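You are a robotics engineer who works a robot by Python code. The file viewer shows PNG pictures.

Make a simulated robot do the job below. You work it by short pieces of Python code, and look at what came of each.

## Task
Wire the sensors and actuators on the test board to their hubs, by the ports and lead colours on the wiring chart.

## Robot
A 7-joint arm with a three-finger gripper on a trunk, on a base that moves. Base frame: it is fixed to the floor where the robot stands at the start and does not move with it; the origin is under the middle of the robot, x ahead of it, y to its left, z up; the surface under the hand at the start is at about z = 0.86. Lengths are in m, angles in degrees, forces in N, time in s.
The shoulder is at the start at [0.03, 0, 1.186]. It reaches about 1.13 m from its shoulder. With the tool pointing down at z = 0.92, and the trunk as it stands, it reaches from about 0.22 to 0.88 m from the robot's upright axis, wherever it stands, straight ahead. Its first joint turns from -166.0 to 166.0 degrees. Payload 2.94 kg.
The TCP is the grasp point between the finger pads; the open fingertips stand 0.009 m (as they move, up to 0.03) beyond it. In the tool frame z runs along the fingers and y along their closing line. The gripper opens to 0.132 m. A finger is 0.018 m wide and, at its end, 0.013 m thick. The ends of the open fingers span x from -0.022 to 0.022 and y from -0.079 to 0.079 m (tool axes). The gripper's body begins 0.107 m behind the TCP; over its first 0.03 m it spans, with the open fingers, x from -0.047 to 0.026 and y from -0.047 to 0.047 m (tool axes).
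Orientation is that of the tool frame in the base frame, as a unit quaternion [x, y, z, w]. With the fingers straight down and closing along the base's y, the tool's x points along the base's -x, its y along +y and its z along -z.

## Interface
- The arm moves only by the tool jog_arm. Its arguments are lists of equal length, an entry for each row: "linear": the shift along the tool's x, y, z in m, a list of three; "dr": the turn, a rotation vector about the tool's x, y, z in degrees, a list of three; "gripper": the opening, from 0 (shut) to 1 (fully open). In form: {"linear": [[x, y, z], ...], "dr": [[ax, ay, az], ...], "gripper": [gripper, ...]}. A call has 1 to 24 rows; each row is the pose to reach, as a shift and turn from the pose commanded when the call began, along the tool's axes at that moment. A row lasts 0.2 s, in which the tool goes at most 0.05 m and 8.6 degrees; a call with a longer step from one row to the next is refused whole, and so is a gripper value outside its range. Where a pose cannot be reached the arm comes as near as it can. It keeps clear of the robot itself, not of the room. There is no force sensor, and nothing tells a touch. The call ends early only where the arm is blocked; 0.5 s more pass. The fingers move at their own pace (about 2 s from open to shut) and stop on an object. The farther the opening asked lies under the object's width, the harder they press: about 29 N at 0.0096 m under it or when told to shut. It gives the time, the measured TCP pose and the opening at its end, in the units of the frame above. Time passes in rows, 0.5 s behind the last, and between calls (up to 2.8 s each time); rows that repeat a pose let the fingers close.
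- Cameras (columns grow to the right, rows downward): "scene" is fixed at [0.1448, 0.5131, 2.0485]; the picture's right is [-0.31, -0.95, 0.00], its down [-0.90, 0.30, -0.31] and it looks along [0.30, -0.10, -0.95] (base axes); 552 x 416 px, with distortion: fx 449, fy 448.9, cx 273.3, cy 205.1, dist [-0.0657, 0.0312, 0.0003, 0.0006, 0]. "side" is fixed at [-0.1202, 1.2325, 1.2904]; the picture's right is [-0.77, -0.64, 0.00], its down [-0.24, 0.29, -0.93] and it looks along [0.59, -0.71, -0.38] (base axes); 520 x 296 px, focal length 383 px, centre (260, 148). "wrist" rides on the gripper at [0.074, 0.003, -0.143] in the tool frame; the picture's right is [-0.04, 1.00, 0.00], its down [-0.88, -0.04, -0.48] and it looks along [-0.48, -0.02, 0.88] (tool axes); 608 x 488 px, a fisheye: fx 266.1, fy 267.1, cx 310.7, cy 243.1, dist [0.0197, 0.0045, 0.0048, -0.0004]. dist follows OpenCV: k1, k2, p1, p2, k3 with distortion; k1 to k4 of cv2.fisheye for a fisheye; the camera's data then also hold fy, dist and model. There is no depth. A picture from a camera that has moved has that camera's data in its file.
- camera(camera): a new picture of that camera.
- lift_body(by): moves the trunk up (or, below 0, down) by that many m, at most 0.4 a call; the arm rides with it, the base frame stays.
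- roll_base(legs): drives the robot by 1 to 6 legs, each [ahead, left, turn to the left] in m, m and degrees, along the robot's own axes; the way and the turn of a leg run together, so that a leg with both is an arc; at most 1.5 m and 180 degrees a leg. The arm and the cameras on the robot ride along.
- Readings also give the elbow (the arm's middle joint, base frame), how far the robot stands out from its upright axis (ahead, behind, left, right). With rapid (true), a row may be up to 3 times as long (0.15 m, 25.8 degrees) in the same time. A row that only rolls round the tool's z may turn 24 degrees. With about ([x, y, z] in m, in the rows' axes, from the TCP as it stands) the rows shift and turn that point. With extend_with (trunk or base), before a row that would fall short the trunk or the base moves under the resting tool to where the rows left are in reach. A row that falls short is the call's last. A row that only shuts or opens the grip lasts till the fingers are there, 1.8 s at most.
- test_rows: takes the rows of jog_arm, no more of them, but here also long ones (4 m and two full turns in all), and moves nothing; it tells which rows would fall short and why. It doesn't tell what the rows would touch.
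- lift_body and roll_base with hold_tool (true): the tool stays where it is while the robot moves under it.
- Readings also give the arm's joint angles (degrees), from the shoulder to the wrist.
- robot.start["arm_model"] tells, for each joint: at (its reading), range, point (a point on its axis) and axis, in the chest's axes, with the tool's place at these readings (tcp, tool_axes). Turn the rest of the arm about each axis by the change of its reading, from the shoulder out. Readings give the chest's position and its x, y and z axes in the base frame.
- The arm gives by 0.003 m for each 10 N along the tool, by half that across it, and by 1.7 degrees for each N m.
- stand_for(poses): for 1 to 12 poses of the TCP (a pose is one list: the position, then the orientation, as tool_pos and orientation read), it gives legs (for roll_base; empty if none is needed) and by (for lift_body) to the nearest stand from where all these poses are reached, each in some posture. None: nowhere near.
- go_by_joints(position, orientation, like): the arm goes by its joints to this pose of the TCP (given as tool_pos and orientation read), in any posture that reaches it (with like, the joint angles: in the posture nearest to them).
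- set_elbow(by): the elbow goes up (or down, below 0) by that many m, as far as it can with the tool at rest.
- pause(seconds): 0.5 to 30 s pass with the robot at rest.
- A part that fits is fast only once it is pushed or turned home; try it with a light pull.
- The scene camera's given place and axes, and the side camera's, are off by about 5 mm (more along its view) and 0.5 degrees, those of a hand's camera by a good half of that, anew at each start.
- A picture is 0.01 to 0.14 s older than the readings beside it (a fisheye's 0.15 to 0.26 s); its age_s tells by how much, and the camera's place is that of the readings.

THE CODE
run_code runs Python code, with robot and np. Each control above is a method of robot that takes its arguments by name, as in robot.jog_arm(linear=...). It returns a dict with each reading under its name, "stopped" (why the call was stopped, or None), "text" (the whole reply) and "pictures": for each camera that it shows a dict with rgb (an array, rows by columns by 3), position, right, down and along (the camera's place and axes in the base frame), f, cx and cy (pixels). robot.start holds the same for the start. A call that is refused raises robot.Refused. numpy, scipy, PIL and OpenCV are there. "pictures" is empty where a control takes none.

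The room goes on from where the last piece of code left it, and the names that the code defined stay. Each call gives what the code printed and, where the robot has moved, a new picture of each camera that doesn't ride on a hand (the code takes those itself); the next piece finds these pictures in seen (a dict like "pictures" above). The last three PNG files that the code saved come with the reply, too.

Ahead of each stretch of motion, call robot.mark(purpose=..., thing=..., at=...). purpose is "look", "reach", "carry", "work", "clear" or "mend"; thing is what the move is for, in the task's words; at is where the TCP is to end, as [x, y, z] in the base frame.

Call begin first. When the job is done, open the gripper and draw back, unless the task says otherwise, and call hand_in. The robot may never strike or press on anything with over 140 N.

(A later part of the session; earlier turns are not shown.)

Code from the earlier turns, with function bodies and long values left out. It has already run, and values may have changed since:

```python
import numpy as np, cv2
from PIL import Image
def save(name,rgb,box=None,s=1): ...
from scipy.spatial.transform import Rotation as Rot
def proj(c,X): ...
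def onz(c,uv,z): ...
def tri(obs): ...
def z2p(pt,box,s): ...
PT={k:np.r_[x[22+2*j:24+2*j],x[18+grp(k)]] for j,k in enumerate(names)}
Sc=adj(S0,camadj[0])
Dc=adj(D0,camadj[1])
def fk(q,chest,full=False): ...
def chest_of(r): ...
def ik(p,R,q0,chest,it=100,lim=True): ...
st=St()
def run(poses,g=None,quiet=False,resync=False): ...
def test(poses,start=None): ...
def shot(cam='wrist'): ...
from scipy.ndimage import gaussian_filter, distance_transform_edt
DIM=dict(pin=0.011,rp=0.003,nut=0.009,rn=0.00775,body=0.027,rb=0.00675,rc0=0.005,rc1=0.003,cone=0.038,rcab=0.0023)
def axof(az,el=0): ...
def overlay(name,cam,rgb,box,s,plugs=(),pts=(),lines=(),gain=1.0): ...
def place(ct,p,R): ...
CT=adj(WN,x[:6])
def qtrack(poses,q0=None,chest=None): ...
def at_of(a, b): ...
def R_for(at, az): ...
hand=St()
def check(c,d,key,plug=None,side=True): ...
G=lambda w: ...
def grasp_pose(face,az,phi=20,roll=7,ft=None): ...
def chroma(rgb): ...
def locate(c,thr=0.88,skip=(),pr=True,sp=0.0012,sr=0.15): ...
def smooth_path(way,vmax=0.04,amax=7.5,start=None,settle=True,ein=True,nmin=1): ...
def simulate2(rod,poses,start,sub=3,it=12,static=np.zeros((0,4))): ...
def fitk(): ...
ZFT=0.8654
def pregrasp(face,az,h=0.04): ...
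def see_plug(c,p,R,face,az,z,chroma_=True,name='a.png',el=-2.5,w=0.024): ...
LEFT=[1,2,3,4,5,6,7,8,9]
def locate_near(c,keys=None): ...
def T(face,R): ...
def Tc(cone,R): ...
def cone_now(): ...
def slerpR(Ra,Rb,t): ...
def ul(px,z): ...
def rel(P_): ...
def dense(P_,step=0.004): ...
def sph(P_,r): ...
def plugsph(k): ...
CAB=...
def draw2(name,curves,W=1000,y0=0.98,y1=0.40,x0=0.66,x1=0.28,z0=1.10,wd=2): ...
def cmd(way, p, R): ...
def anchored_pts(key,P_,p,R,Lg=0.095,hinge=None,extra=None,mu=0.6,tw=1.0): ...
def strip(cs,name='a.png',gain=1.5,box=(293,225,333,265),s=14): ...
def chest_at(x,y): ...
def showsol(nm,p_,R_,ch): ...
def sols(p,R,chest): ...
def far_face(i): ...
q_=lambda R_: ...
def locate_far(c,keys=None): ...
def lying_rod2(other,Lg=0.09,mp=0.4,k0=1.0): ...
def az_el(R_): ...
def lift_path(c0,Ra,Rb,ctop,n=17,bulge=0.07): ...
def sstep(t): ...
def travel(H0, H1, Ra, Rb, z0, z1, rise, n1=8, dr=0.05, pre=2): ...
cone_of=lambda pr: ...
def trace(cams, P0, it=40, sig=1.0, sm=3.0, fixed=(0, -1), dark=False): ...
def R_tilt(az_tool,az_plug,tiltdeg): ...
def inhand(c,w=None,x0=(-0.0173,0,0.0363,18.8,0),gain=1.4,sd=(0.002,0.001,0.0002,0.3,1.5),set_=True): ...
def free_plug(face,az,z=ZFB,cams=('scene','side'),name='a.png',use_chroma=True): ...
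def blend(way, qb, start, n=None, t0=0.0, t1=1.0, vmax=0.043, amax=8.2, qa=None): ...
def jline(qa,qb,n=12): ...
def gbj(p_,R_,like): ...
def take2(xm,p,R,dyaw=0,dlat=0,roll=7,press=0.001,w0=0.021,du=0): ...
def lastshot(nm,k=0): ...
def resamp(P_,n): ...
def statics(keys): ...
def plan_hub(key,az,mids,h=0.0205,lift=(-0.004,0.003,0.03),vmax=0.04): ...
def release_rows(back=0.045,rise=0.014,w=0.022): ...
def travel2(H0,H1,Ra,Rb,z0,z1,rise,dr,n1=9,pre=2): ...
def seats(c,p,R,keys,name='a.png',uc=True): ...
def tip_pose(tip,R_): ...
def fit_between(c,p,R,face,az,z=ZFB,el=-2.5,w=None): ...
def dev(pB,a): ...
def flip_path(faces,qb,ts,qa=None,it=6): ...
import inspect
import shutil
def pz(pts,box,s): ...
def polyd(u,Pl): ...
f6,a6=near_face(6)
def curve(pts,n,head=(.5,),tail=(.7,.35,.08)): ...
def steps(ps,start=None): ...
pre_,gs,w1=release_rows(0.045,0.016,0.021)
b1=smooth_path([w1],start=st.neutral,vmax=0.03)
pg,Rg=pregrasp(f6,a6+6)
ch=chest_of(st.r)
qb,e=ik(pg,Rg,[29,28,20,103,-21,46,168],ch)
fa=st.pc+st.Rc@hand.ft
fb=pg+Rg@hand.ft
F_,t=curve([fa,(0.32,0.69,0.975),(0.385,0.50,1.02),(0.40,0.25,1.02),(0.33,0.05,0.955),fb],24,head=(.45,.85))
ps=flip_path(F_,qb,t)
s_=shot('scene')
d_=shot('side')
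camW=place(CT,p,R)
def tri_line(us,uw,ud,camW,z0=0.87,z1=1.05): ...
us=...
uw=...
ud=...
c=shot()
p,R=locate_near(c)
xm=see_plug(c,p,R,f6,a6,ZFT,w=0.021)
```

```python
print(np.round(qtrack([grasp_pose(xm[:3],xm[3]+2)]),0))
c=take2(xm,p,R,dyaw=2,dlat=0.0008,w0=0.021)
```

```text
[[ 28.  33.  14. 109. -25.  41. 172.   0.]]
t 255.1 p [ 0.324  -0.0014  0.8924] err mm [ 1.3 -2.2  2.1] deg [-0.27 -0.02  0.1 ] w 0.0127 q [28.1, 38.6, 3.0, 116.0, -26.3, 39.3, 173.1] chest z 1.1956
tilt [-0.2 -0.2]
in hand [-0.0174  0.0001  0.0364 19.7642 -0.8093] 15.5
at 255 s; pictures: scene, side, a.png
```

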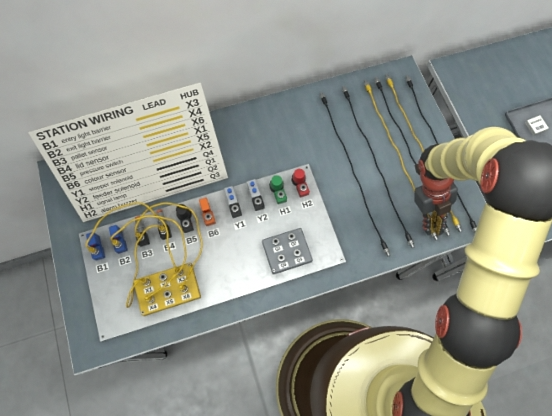

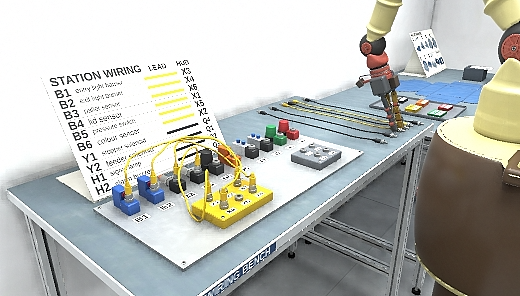

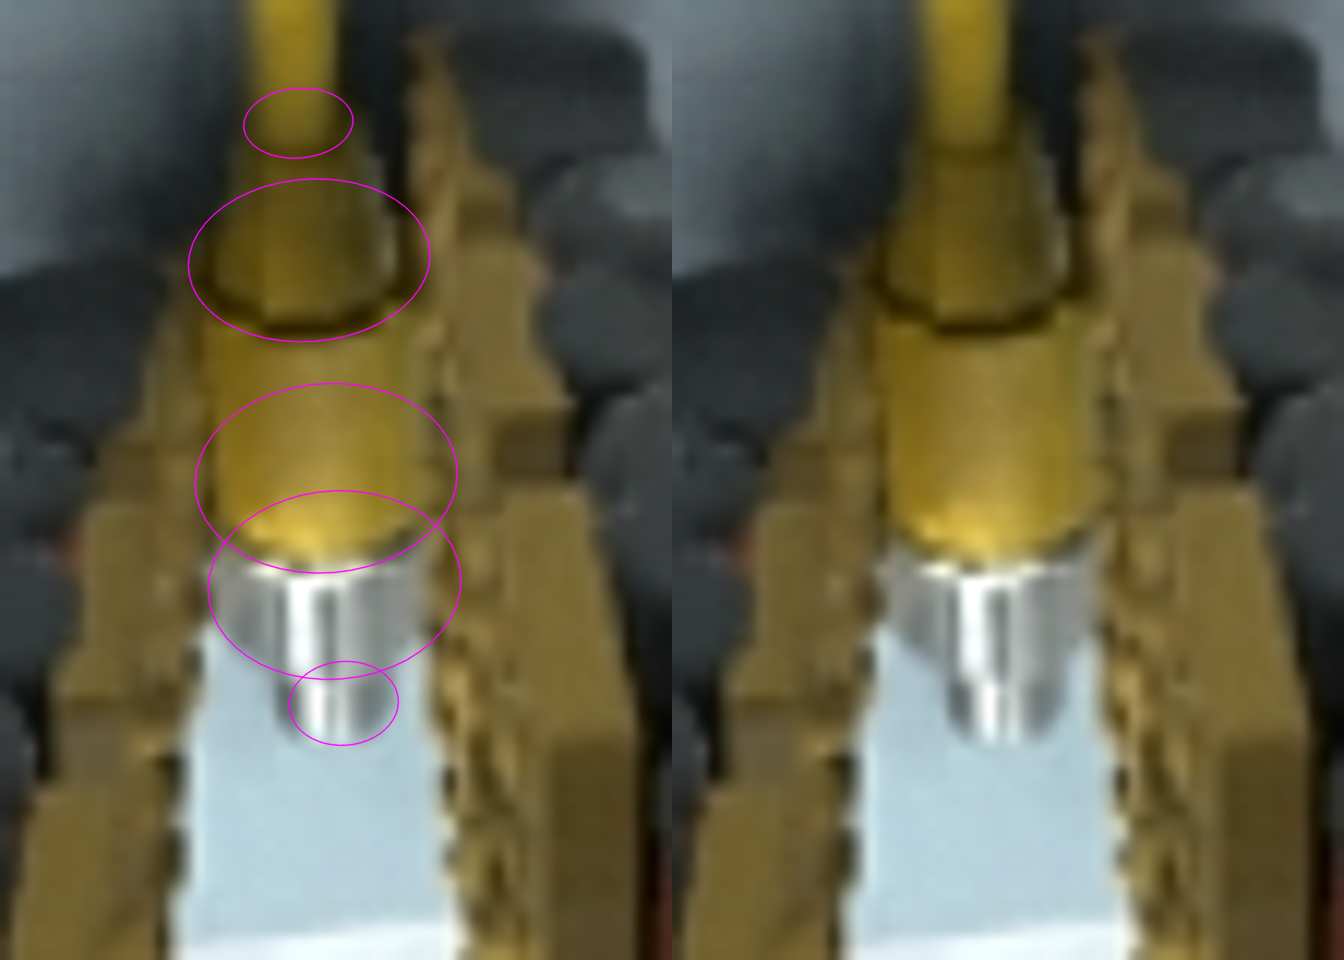

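```python
hand.ft=np.array([-0.0174,-0.0005,0.0364]);hand.at=at_of(19.5,-0.3)
LEFT.remove(6)
ff,fa_=far_face(6);tipF=ff-0.013*axof(fa_);c0=cone_now();print(c0,tipF)
for azt in (-45,-55):
    Rtop=R_tilt(azt,-25,22);dr=0.03*axof(-25)
    ctop=np.r_[tipF[:2],1.29]-dr-[0.01,0,0]
    L=lift_path(c0,st.Rc,Rtop,ctop,n=19,bulge=0.085);Q=qtrack(L);print(steps(L));print(np.round(Q[::2],0))
    H1=PT['B6'][:2]+0.435*axof(-50)[:2];R1=R_tilt(azt+15,-45,22)
    mid=[Tc(np.r_[H1,1.33]-dr,R1)];Rd=R_for(hand.at,0)
    P2=smooth_path(mid+[Tc(np.r_[0.66,0.42,1.2],R_tilt(-20,-50,10)),T(PT['B6']+[0,0,0.07],Rd),T(PT['B6']+[0,0,0.02],Rd)],start=L[-1])
    print(np.round(qtrack(P2,Q[-1][:7])[::2],0))
```

```text
[ 0.3314 -0.0016  0.8618] [ 0.8208 -0.0075  0.8654]
(np.float64(0.0411), np.float64(4.82))
[[ 28.  38.   2. 116. -25.  41. 172.   0.]
 [ 27.  12.  32. 100. -20.  45. 172.   0.]
 [ 25. -17.  71.  71. -16.  56. 172.   0.]
 [ 24. -32.  95.  44. -12.  66. 172.  11.]
 [ 24. -31.  95.  37.  -9.  65. 172.  36.]
 [ 24. -28.  95.  27.  -6.  62. 172.  64.]
 [ 24. -22.  95.  17.  -3.  58. 172.  94.]
 [ 23. -13.  95.   4.  -1.  53. 172. 124.]
 [ 21.  30. -14. 102.  13.   9. 172. 137.]
 [ 21.  32. -14. 101.  15.   7. 172. 141.]]
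[[ 19.  31. -14. 102.  16.   6. 172. 139.]
 [ 14.  28. -14. 106.  21.   4. 172. 131.]
 [  8.  26. -14. 109.  26.   2. 172. 125.]
 [ -8.  29. -14.  95. 130. -35.  75.   0.]
 [-14.  25. -11. 107. 109. -31.  99.   0.]
 [-21.  23.  -8. 115.  88. -34. 123.   0.]
 [-27.  23.  -4. 121.  73. -40. 141.   0.]
 [-32.  25.   1. 125.  60. -47. 156.   0.]
 [-38.  29.   5. 127.  52. -55. 167.   0.]
 [-43.  25.  26. 117.  48. -62. 172.   0.]
 [-45.  19.  51.  99.  48. -63. 172.   0.]
 [-45.  19.  54.  97.  48. -63. 172.   0.]]
(np.float64(0.0414), np.float64(5.07))
[[ 28.  38.   2. 116. -25.  41. 172.   0.]
 [ 26.   1.  51.  86. -20.  50. 172.   0.]
 [ 24. -29.  95.  49. -16.  66. 172.   3.]
 [ 25. -31.  95.  43. -13.  66. 172.  31.]
 [ 25. -31.  95.  35. -10.  66. 172.  62.]
 [ 24. -27.  95.  25.  -8.  64. 172.  96.]
 [ 23. -19.  95.  12.  -6.  62. 172. 131.]
 [ 23. -12.  95.   2.  -4.  54. 172. 167.]
 [ 21.  32. -18. 108.  18.   2. 172. 184.]
 [  5.  44. -15.  77. 125. -54.  69.   0.]]
[[  4.  43. -15.  79. 126. -54.  70.   0.]
 [ -1.  40. -16.  82. 128. -52.  72.   0.]
 [ -6.  37. -16.  84. 131. -51.  74.   0.]
 [-11.  34. -16.  89. 129. -47.  79.   0.]
 [-16.  28. -13. 104. 113. -39.  98.   0.]
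 [-22.  25. -10. 114.  92. -37. 120.   0.]
 [-27.  24.  -6. 122.  73. -40. 141.   0.]
 [-32.  26.  -1. 126.  60. -47. 157.   0.]
 [-38.  30.   3. 128.  52. -55. 167.   0.]
 [-43.  25.  26. 117.  48. -62. 172.   0.]
 [-45.  19.  51.  99.  48. -63. 172.   0.]
 [-45.  19.  54.  97.  48. -63. 172.   0.]]
at 255 s; pictures: none, as the robot has not moved
```

```python
def lift2(c0,ctop,Rtop,qb,n=20,bulge=0.085,tw=None):
    v=np.r_[.45,np.ones(n-4),.7,.35,.05];ts=np.cumsum(v)/v.sum();d=ctop-c0;h=np.r_[d[:2],0];h/=np.linalg.norm(h)
    C=np.array([c0+d*t+4*t*(1-t)*bulge*(np.array([0,0,.7])-.7*h) for t in ts])
    ft=hand.ft.copy();hand.ft=ft+DIM['cone']*hand.at
    try: ps=flip_path(C,qb,ts if tw is None else tw(ts))
    finally: hand.ft=ft
    # spread what is left of the end turn over the way
    E=Rot.from_matrix(Rtop@ps[-1][1].T).as_rotvec();E0=Rot.from_matrix(st.Rc@fk(np.array(st.r['joint angles']),chest_of(st.r))[1].T).as_rotvec()
    return [Tc(c_,Rot.from_rotvec(E*t+E0*(1-t)).as_matrix()@x[1]) for c_,x,t in zip(C,ps,ts)]
def descr(ps,Q=None):
    Q=qtrack(ps) if Q is None else Q
    for x,q in zip(ps,Q):
        a=x[1]@hand.at;z=x[1][:,2]
        print(np.round(cone_of(x),3),'plug az %4.0f tilt %3.0f | fingers az %4.0f pitch %3.0f'%(np.degrees(np.arctan2(a[1],a[0])),np.degrees(np.arccos(a[2])),np.degrees(np.arctan2(z[1],z[0])),-np.degrees(np.arcsin(z[2]))),np.round(q,0))
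ch=chest_of(st.r)
Rtop=R_tilt(22,-5,24);dr=0.03*axof(-5)
ctop=np.r_[tipF[:2],1.29]-dr-[0.01,0,0]
qb,e=ik(*Tc(ctop,Rtop),[25,35,-14,90,80,40,90],ch);print(np.round(qb),e)
L=lift2(c0,ctop,Rtop,qb);print(steps(L));descr(L)
L0=lift_path(c0,st.Rc,Rtop,ctop,n=19,bulge=0.085);print(steps(L0));descr(L0)
```

```text
[ 32.  47. -15.  71.  51.  60. 113.] 1.5107039257419656e-06
(np.float64(0.0382), np.float64(5.26))
[ 0.337 -0.002  0.879] plug az    3 tilt  90 | fingers az -160 pitch  70 [ 28.  37.   2. 116. -24.  40. 171.   0.]
[ 0.35  -0.002  0.915] plug az    1 tilt  86 | fingers az -160 pitch  73 [ 29.  34.   1. 117. -20.  41. 168.   0.]
[ 0.366 -0.002  0.95 ] plug az   -0 tilt  83 | fingers az -160 pitch  77 [ 29.  31.  -1. 118. -15.  43. 165.   0.]
[ 0.382 -0.002  0.984] plug az   -2 tilt  79 | fingers az -159 pitch  80 [ 30.  28.  -3. 117. -11.  44. 161.   0.]
[ 0.4   -0.002  1.015] plug az   -3 tilt  76 | fingers az -156 pitch  84 [ 31.  26.  -4. 117.  -7.  45. 158.   0.]
[ 0.42  -0.002  1.046] plug az   -3 tilt  72 | fingers az -144 pitch  88 [ 31.  24.  -6. 116.  -2.  46. 155.   0.]
[ 0.441 -0.002  1.075] plug az   -4 tilt  68 | fingers az    7 pitch  88 [ 32.  23.  -7. 114.   2.  47. 151.   0.]
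[ 0.464 -0.003  1.102] plug az   -5 tilt  64 | fingers az   16 pitch  84 [ 32.  23.  -8. 112.   6.  48. 148.   0.]
[ 0.488 -0.003  1.127] plug az   -5 tilt  61 | fingers az   18 pitch  79 [ 33.  23.  -9. 110.  11.  50. 144.   0.]
[ 0.514 -0.003  1.152] plug az   -5 tilt  57 | fingers az   20 pitch  75 [ 33.  24. -10. 107.  15.  51. 141.   0.]
[ 0.542 -0.003  1.174] plug az   -6 tilt  53 | fingers az   21 pitch  71 [ 33.  25. -11. 104.  19.  52. 138.   0.]
[ 0.571 -0.003  1.195] plug az   -6 tilt  50 | fingers az   23 pitch  67 [ 33.  27. -12. 101.  24.  53. 134.   0.]
[ 0.601 -0.004  1.215] plug az   -6 tilt  46 | fingers az   24 pitch  63 [ 33.  29. -13.  97.  28.  54. 131.   0.]
[ 0.633 -0.004  1.233] plug az   -6 tilt  42 | fingers az   25 pitch  59 [ 33.  31. -13.  93.  33.  55. 127.   0.]
[ 0.667 -0.004  1.249] plug az   -6 tilt  38 | fingers az   26 pitch  54 [ 33.  34. -14.  89.  37.  57. 124.   0.]
[ 0.702 -0.004  1.264] plug az   -5 tilt  34 | fingers az   27 pitch  50 [ 33.  38. -15.  84.  41.  58. 120.   0.]
[ 0.739 -0.005  1.277] plug az   -5 tilt  29 | fingers az   28 pitch  45 [ 33.  42. -15.  78.  46.  59. 117.   0.]
[ 0.765 -0.005  1.286] plug az   -5 tilt  26 | fingers az   29 pitch  42 [ 33.  45. -16.  74.  49.  60. 115.   0.]
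[ 0.779 -0.005  1.289] plug az   -5 tilt  24 | fingers az   29 pitch  41 [ 32.  47. -16.  71.  50.  60. 113.   0.]
[ 0.781 -0.005  1.29 ] plug az   -5 tilt  24 | fingers az   29 pitch  40 [ 32.  48. -16.  71.  51.  60. 113.   0.]
(np.float64(0.0403), np.float64(4.5))
[ 0.337 -0.002  0.88 ] plug az    3 tilt  91 | fingers az -159 pitch  69 [ 28.  38.   2. 116. -25.  41. 172.   0.]
[ 0.352 -0.002  0.918] plug az    4 tilt  87 | fingers az -159 pitch  73 [ 29.  34.   0. 117. -20.  42. 166.   0.]
[ 0.368 -0.002  0.955] plug az    4 tilt  83 | fingers az -159 pitch  77 [ 30.  30.  -1. 118. -15.  43. 159.   0.]
[ 0.386 -0.002  0.99 ] plug az    5 tilt  78 | fingers az -159 pitch  82 [ 31.  28.  -3. 117. -10.  44. 153.   0.]
[ 0.405 -0.002  1.024] plug az    5 tilt  74 | fingers az -162 pitch  86 [ 32.  26.  -5. 116.  -4.  45. 147.   0.]
[ 0.427 -0.002  1.055] plug az    6 tilt  70 | fingers az   58 pitch  89 [ 32.  24.  -6. 115.   1.  47. 142.   0.]
[ 0.45  -0.002  1.085] plug az    6 tilt  66 | fingers az   29 pitch  85 [ 33.  24.  -8. 113.   6.  48. 137.   0.]
[ 0.475 -0.003  1.113] plug az    6 tilt  62 | fingers az   27 pitch  81 [ 34.  24.  -9. 111.  11.  50. 133.   0.]
[ 0.501 -0.003  1.14 ] plug az    6 tilt  57 | fingers az   27 pitch  76 [ 34.  24. -10. 108.  15.  52. 129.   0.]
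[ 0.53  -0.003  1.165] plug az    6 tilt  53 | fingers az   27 pitch  72 [ 34.  25. -11. 105.  20.  53. 126.   0.]
[ 0.56  -0.003  1.188] plug az    5 tilt  49 | fingers az   27 pitch  67 [ 35.  27. -12. 101.  25.  54. 123.   0.]
[ 0.592 -0.004  1.209] plug az    5 tilt  45 | fingers az   27 pitch  63 [ 35.  29. -13.  98.  29.  56. 121.   0.]
[ 0.625 -0.004  1.228] plug az    4 tilt  41 | fingers az   28 pitch  58 [ 34.  32. -13.  94.  34.  57. 118.   0.]
[ 0.66  -0.004  1.246] plug az    3 tilt  37 | fingers az   28 pitch  54 [ 34.  35. -14.  89.  38.  58. 116.   0.]
[ 0.697 -0.004  1.262] plug az    1 tilt  32 | fingers az   28 pitch  50 [ 34.  38. -15.  84.  42.  58. 115.   0.]
[ 0.736 -0.005  1.276] plug az   -1 tilt  28 | fingers az   29 pitch  45 [ 33.  42. -15.  78.  46.  59. 114.   0.]
[ 0.764 -0.005  1.285] plug az   -3 tilt  26 | fingers az   29 pitch  42 [ 33.  45. -16.  74.  49.  60. 113.   0.]
[ 0.779 -0.005  1.289] plug az   -5 tilt  24 | fingers az   29 pitch  41 [ 32.  47. -16.  71.  50.  60. 113.   0.]
[ 0.781 -0.005  1.29 ] plug az   -5 tilt  24 | fingers az   29 pitch  40 [ 32.  48. -16.  71.  50.  60. 113.   0.]
at 255 s; pictures: none, as the robot has not moved
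```

```python
print(test(L0))
robot.mark(purpose='carry',thing='yellow lead to B6',at=T(PT['B6']+[0,0,0.02],R_for(hand.at,45))[0].tolist())
r=run(L0)
c=shot();d=shot('side');s_=shot('scene')
save('a.png',d['rgb'],(240,0,400,140),7);save('b.png',s_['rgb'],(290,20,450,180),6);save('c.png',c['rgb'],None,1.5)
```

```text
every row is in reach
t 259.5 p [ 0.7538 -0.0163  1.2943] err mm [ 0.6 -0.3  2.3] deg [0.22 0.2  0.15] w 0.0127 q [32.8, 44.6, -10.9, 68.5, 50.6, 60.9, 113.0] chest z 1.1958
at 260 s; pictures: scene, side, a.png, b.png, c.png
```

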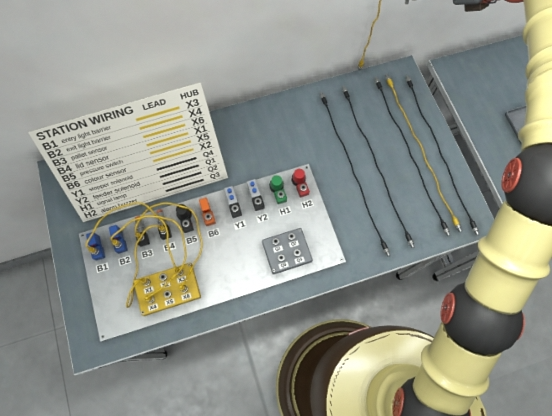

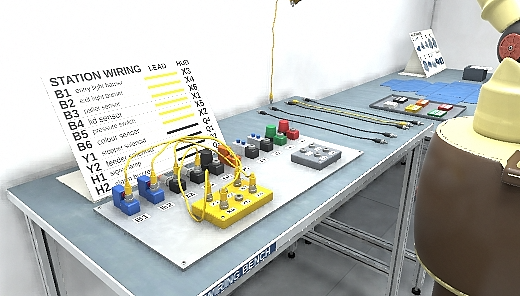

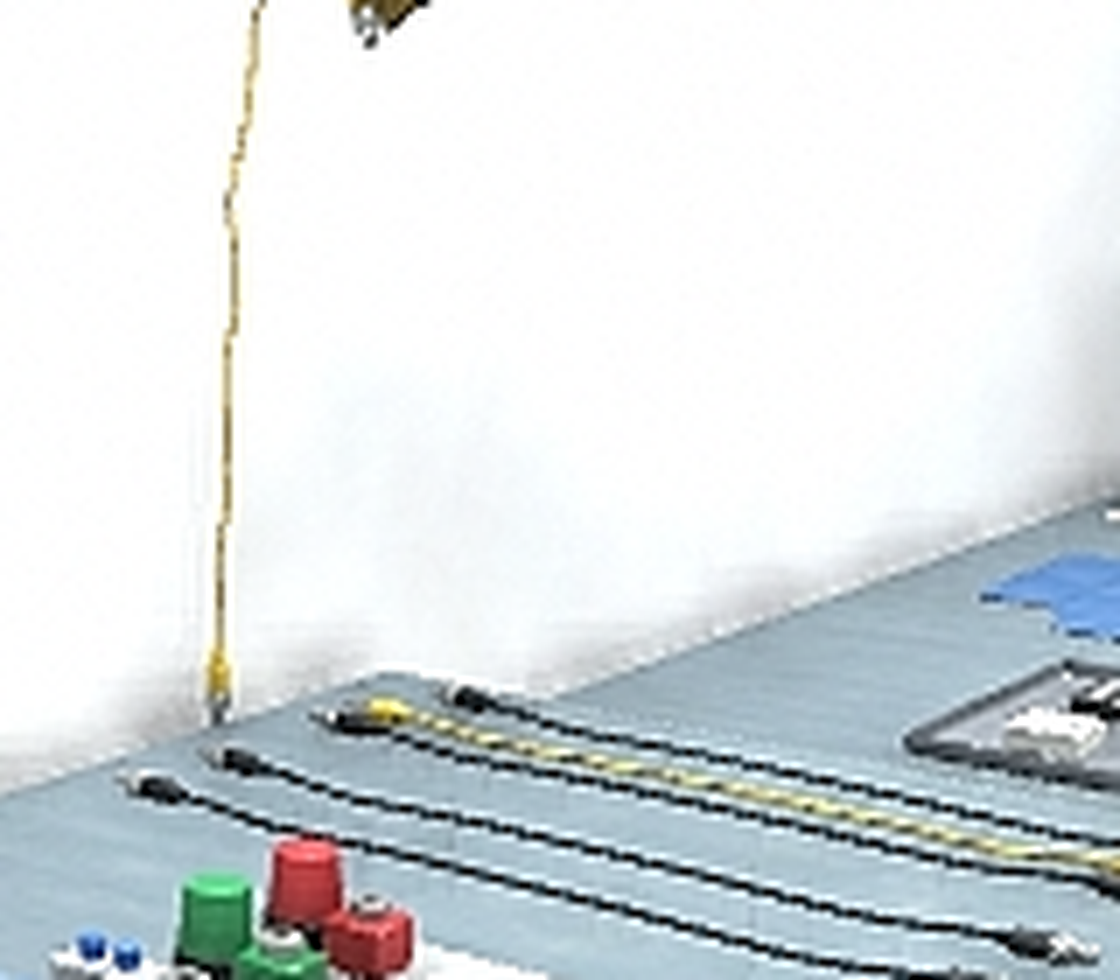

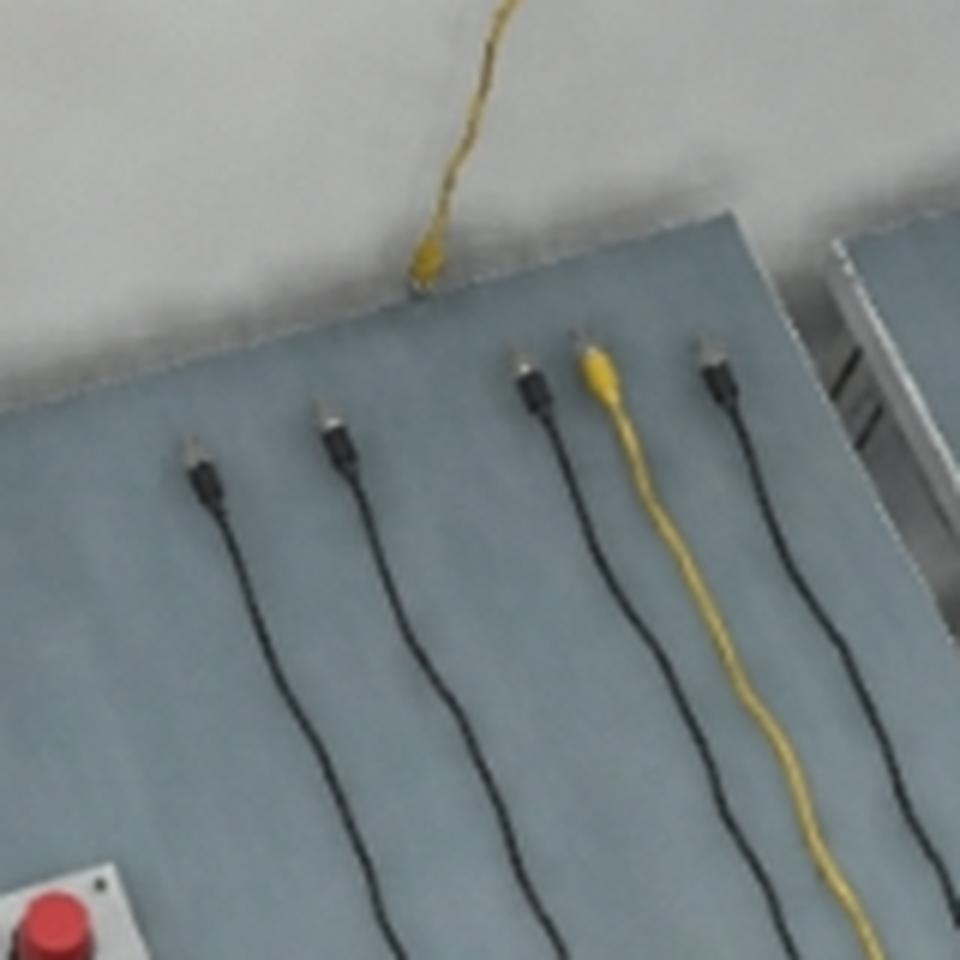

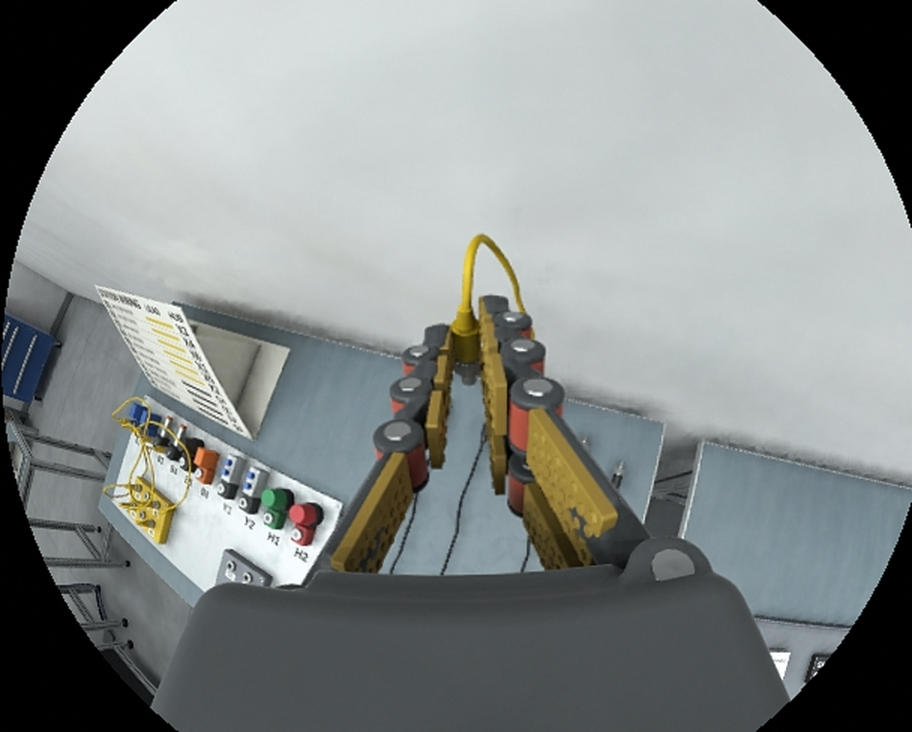

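```python
def hang(s_,d,x0,name='a.png',ch_=True):
    v=[(Sc,s_['rgb']),(Dc,d['rgb'])];ims=[]
    for cm,im in v:
        u=proj(cm,x0+[0,0,.02])[0].astype(int);ims.append(overlay(None,cm,im,(u[0]-20,u[1]-24,u[0]+20,u[1]+20),16,[(x0,np.array([0,0,1.]))]))
    Image.fromarray(np.hstack(ims)).save(name)
Xb=tri([(Sc,z2p(np.array([427,262.]),(290,20,450,180),6)),(Dc,z2p(np.array([218,672.]),(240,0,400,140),7))]);print(Xb)
Xb=np.ravel(Xb[0] if isinstance(Xb,tuple) else Xb)
hang(s_,d,Xb-[0,0,0.02]);print('cone',cone_now(),'drape',Xb[:2]-cone_now()[:2],'tip z',Xb[2]-0.033)
```

```text
(array([ 0.8634, -0.0079,  0.8901]), [array([0.1, 0. ]), array([-0., -0.])])
cone [ 0.7809 -0.0049  1.29  ] drape [ 0.0825 -0.0031] tip z 0.8571067209212712
at 260 s; pictures: a.png
```

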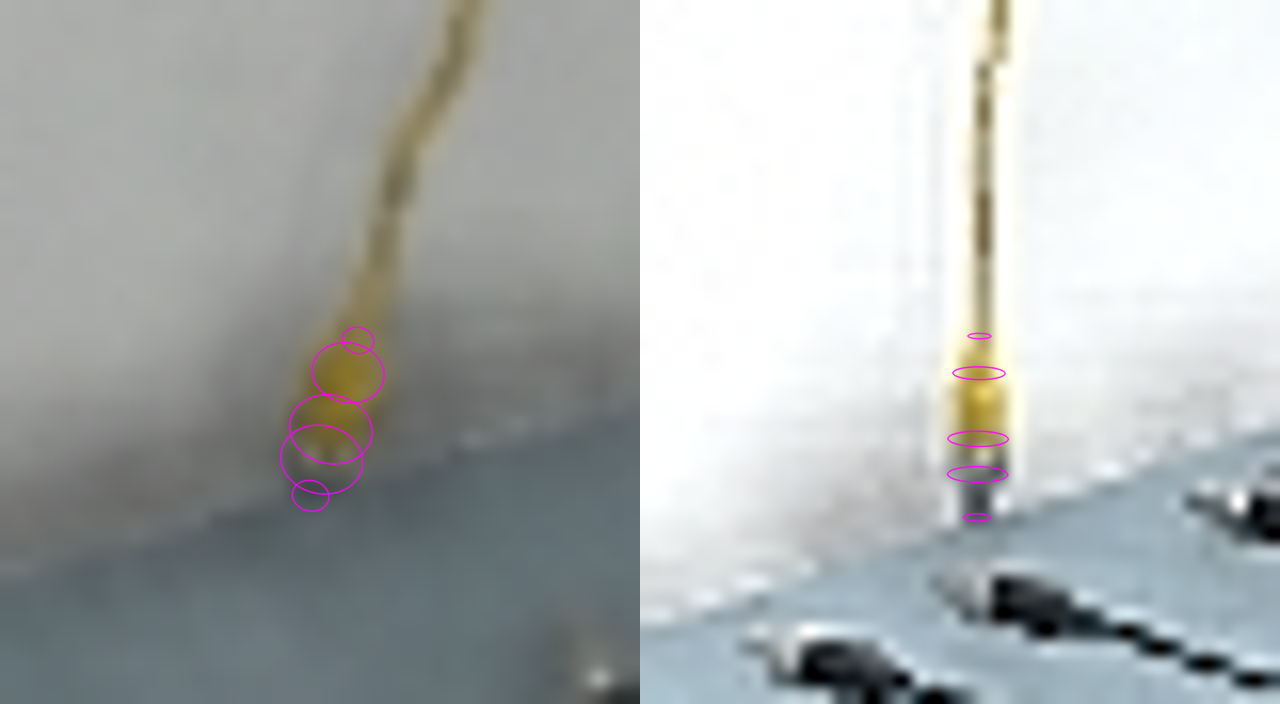

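```python
def travel3(H0,H1,Ra,Rb,z0,z1,rise,dr0,dr1,n1=9,pre=2):
    v=np.convolve(np.ones(n1),np.ones(6));ts=np.cumsum(v)/v.sum();n=len(ts);c0=cone_now();out=[];ca=np.r_[H0,z0]-dr0
    for k in range(pre):out.append(Tc(c0+(ca-c0)*(k+1)/pre,Ra))
    for k,t in enumerate(ts):
        z=z0+(z1+0.012-z0)*t+rise*min(sstep((k+1)/4.5),sstep((n-1-k)/3.5))
        out.append(Tc(np.r_[np.array(H0)+(np.array(H1)-H0)*t,z]-dr0*(1-t)-dr1*t,slerpR(Ra,Rb,t)))
    return out+[Tc(np.r_[H1,z1]-dr1,Rb)]
H0=Xb[:2];H1=PT['B6'][:2]+0.435*axof(-53)[:2]
Rb=R_tilt(34,-53,20)
tp=travel3(H0,H1,st.Rc,Rb,1.291,1.284,0.035,0.052*axof(-5),0.049*axof(-53),n1=7)
print(H1,len(tp),steps(tp));descr(tp);print(test(tp))
```

```text
[0.7939 0.221 ] 15 (np.float64(0.0378), np.float64(3.34))
[ 0.796 -0.004  1.29 ] plug az   -5 tilt  24 | fingers az   29 pitch  40 [ 32.  47. -11.  65.  50.  61. 115.   0.]
[ 0.812 -0.003  1.291] plug az   -5 tilt  24 | fingers az   29 pitch  40 [ 31.  50. -12.  61.  49.  61. 117.   0.]
[0.81  0.003 1.296] plug az   -6 tilt  24 | fingers az   29 pitch  40 [ 31.  49. -12.  62.  49.  61. 117.   0.]
[0.808 0.015 1.306] plug az   -7 tilt  23 | fingers az   30 pitch  39 [ 30.  47. -12.  64.  51.  61. 116.   0.]
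[0.805 0.034 1.318] plug az  -10 tilt  22 | fingers az   31 pitch  37 [ 30.  45. -12.  66.  53.  61. 115.   0.]
[0.8   0.059 1.326] plug az  -14 tilt  21 | fingers az   33 pitch  35 [ 29.  43. -11.  70.  56.  60. 113.   0.]
[0.795 0.091 1.328] plug az  -19 tilt  21 | fingers az   34 pitch  33 [ 27.  40. -10.  75.  60.  58. 110.   0.]
[0.788 0.128 1.328] plug az  -26 tilt  20 | fingers az   36 pitch  30 [ 26.  37.  -9.  80.  66.  57. 105.   0.]
[0.781 0.166 1.329] plug az  -34 tilt  19 | fingers az   37 pitch  27 [ 24.  34.  -8.  85.  71.  55. 101.   0.]
[0.776 0.197 1.33 ] plug az  -40 tilt  19 | fingers az   39 pitch  24 [22. 32. -7. 89. 76. 55. 97.  0.]
[0.771 0.222 1.328] plug az  -46 tilt  19 | fingers az   40 pitch  22 [21. 31. -6. 91. 80. 55. 93.  0.]
[0.768 0.241 1.317] plug az  -49 tilt  20 | fingers az   40 pitch  21 [20. 31. -5. 94. 84. 54. 89.  0.]
[0.766 0.254 1.303] plug az  -52 tilt  20 | fingers az   41 pitch  20 [19. 31. -4. 95. 87. 54. 86.  0.]
[0.764 0.26  1.296] plug az  -53 tilt  20 | fingers az   41 pitch  19 [18. 31. -3. 96. 89. 54. 84.  0.]
[0.764 0.26  1.284] plug az  -53 tilt  20 | fingers az   41 pitch  19 [18. 31. -3. 96. 90. 54. 82.  0.]
every row is in reach
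at 260 s; pictures: scene, side
```

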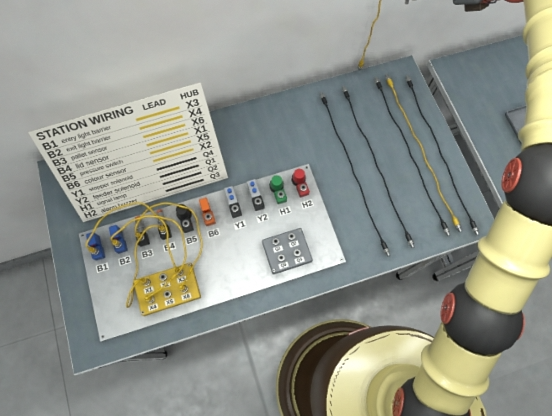

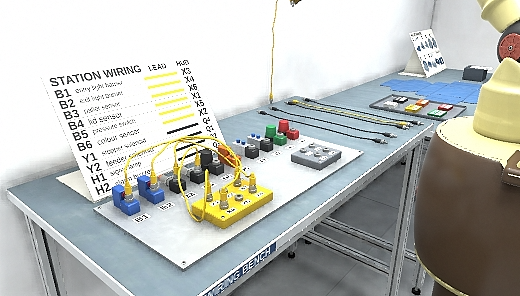

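```python
r=run(tp)
d=shot('side');s_=shot('scene');c=shot()
def find_hang(s_,d,x0,yellow=True):
    out=[]
    for cm,im in [(Sc,s_['rgb']),(Dc,d['rgb'])]:
        u=proj(cm,x0)[0].astype(int);a=gaussian_filter(chroma(im)[...,0] if yellow else -im.astype(float).mean(2),1.5);w=a[u[1]-16:u[1]+17,u[0]-16:u[0]+17]
        j=np.unravel_index(w.argmax(),w.shape);k=np.clip(w-(w.max()*.7+np.median(w)*.3),0,None);yy,xx=np.mgrid[:33,:33];k*=np.hypot(yy-j[0],xx-j[1])<4
        out.append((cm,np.array([u[0]-16+(k*xx).sum()/k.sum(),u[1]-16+(k*yy).sum()/k.sum()])))
    X,e=tri(out);print('hanging plug body',np.round(X,4),e,'drape',np.round(X[:2]-cone_now()[:2],4));return X
Xb=find_hang(s_,d,np.r_[H1,0.89]);hang(s_,d,Xb-[0,0,0.02]);save('c.png',c['rgb'],None,1.5)
```

```text
t 263.8 p [0.7422 0.2463 1.278 ] err mm [2.9 0.2 2.1] deg [-0.16 -0.21  0.15] w 0.0127 q [18.8, 29.0, 0.5, 94.4, 89.6, 54.7, 82.5] chest z 1.1955
hanging plug body [0.8616 0.2445 0.8792] [array([0.7, 0.6]), array([-0.7, -0.2])] drape [ 0.0972 -0.0157]
at 264 s; pictures: scene, side, a.png, c.png
```

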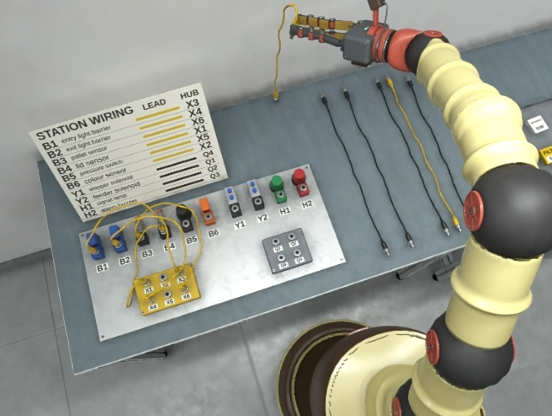

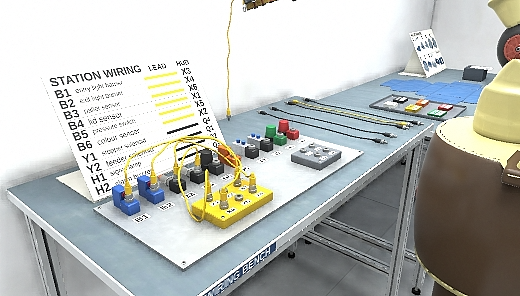

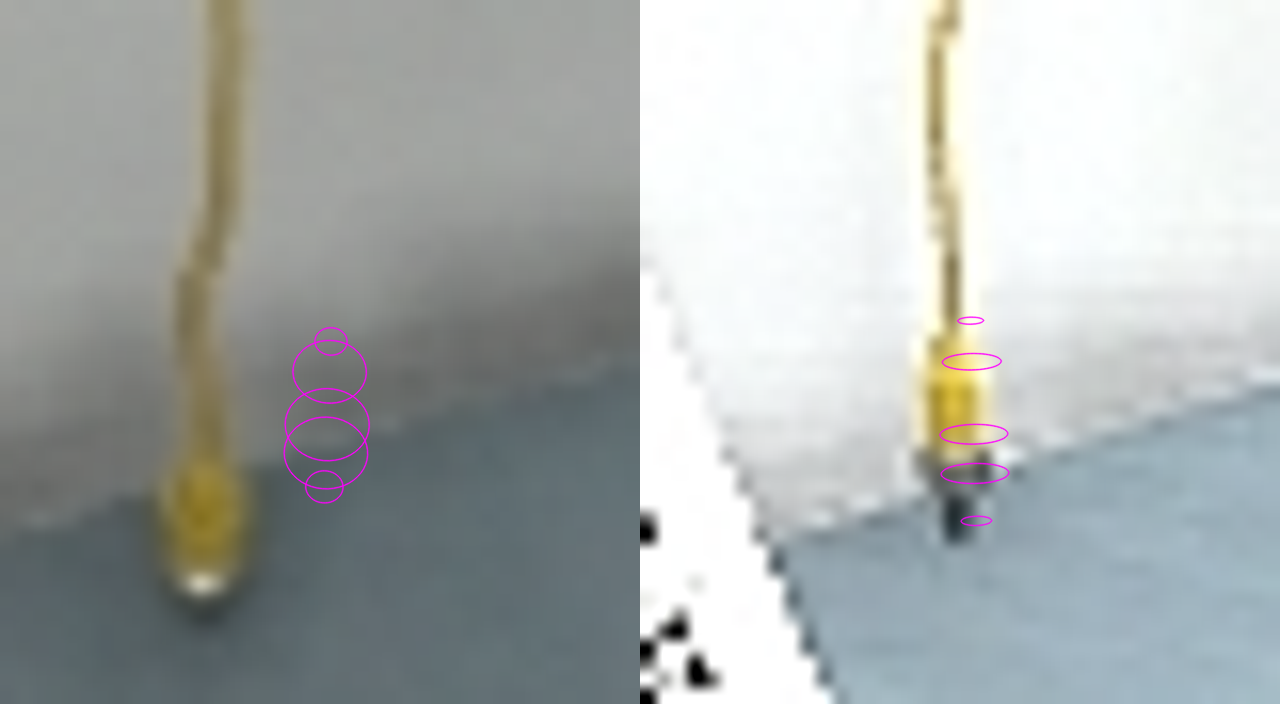

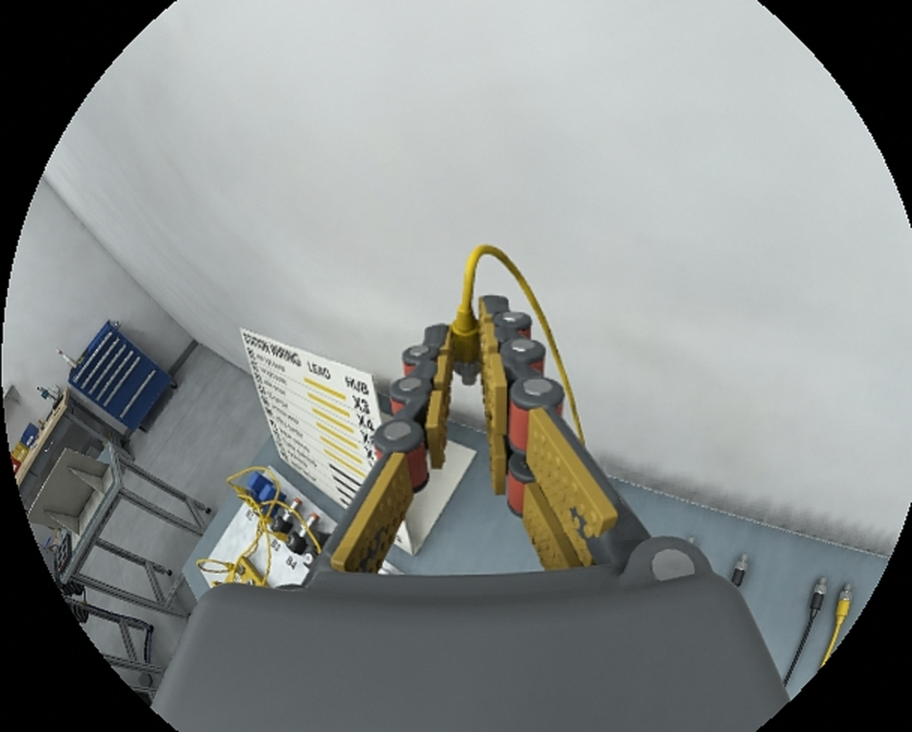

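```python
Xb=find_hang(s_,d,Xb+[-0.02,0.02,0.005]);hang(s_,d,Xb-[0,0,0.02])
v=Xb[:2]-PT['B6'][:2];print(np.linalg.norm(v),np.degrees(np.arctan2(v[1],v[0])))
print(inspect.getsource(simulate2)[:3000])
```

```text
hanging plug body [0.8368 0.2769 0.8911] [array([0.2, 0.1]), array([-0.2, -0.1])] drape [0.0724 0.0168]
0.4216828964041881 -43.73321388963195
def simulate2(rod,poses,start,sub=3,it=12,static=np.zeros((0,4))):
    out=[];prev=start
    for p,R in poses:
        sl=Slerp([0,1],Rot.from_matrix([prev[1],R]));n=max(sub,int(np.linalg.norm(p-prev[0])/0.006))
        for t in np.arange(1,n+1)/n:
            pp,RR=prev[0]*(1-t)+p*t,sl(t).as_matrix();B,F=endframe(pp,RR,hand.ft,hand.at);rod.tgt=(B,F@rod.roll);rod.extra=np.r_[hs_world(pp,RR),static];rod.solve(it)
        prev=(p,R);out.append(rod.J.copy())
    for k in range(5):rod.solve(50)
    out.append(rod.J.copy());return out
at 264 s; pictures: a.png
```

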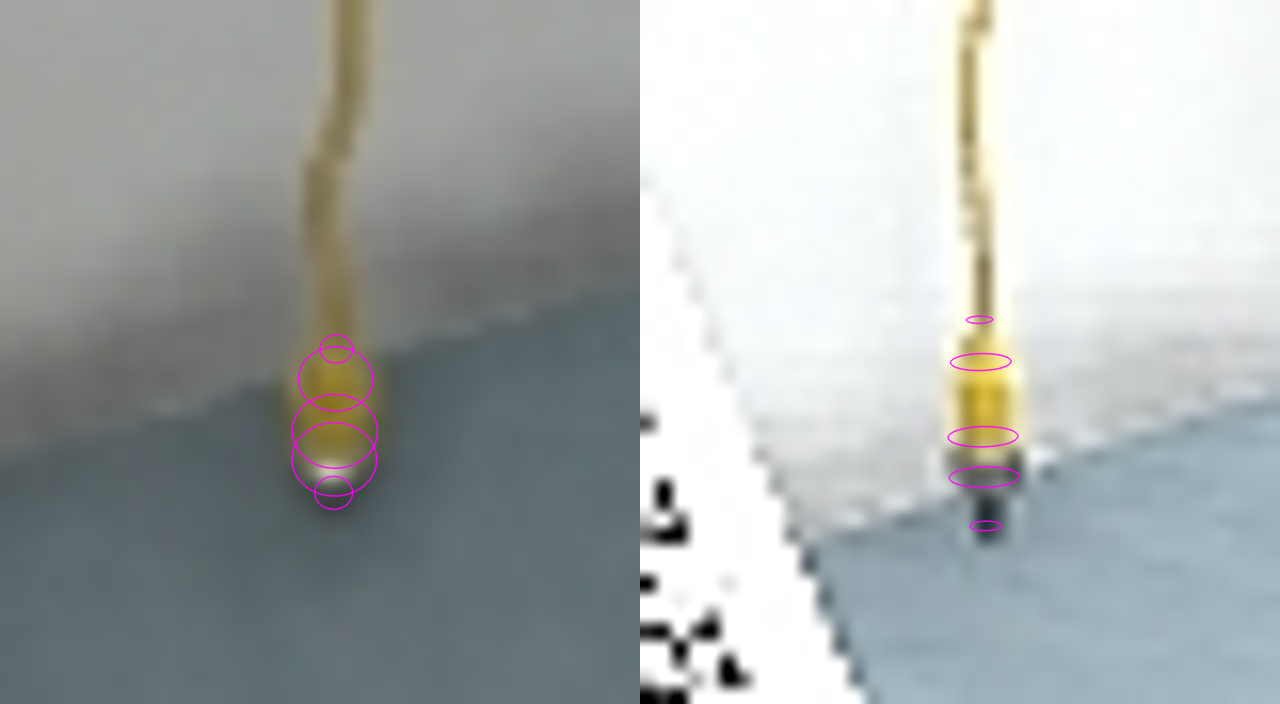

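```python
Rd=R_for(hand.at,44)
way=[Tc((0.752,0.305,1.28),R_tilt(36,-50,18)),Tc((0.67,0.42,1.165),R_tilt(40,-46,12)),Tc((0.572,0.522,1.04),R_tilt(44,-44,4)),T(PT['B6']+[0,-0.002,0.052],Rd),T(PT['B6']+[0,0,0.023],Rd)]
ps=smooth_path(way,vmax=0.033);print(len(ps),steps(ps));Q=qtrack(ps);print(np.round(Q[::3],0),np.round(Q[-1]));print(test(ps))
r=run(ps)
c=shot();d=shot('side');s_=shot('scene');x=inhand(c);shutil.copy('a.png','d.png');p,R=check(c,d,'B6')
```

```text
19 (np.float64(0.0317), np.float64(1.86))
[[ 17.  28.   1.  96.  90.  54.  81.   0.]
 [ 12.  24.   5. 104.  99.  52.  67.   0.]
 [  7.  22.  11. 111. 111.  51.  50.   0.]
 [  2.  22.  17. 116. 123.  54.  32.   0.]
 [ -5.  24.  23. 119. 135.  60.  16.   0.]
 [-14.  28.  30. 118. 149.  68.   2.   0.]
 [-14.  31.  31. 116. 150.  70.   1.   0.]] [-14.  31.  31. 116. 150.  70.   1.   0.]
every row is in reach
t 268.4 p [0.5112 0.5485 0.954 ] err mm [-0.8  0.3  2.5] deg [-0.18 -0.19  0.02] w 0.0127 q [-13.8, 32.1, 32.8, 115.1, 149.9, 70.9, 0.0] chest z 1.2088
in hand [-0.018   0.      0.0363 18.719  -0.3298] 21.5
  locate ['B5', 'B6', 'H1'] d mm [ 0.1  0.2 -0.9] deg [ 0.06  0.   -0.11] max res px 0.07 | true-cmd [-0.2 -0.3  0.9] [-0.08 -0.2  -0.08]
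tip-socket mm [-0.  -1.  10.4] axis [0.3 0.6]
at 269 s; pictures: scene, side, d.png, a.png, b.png
```

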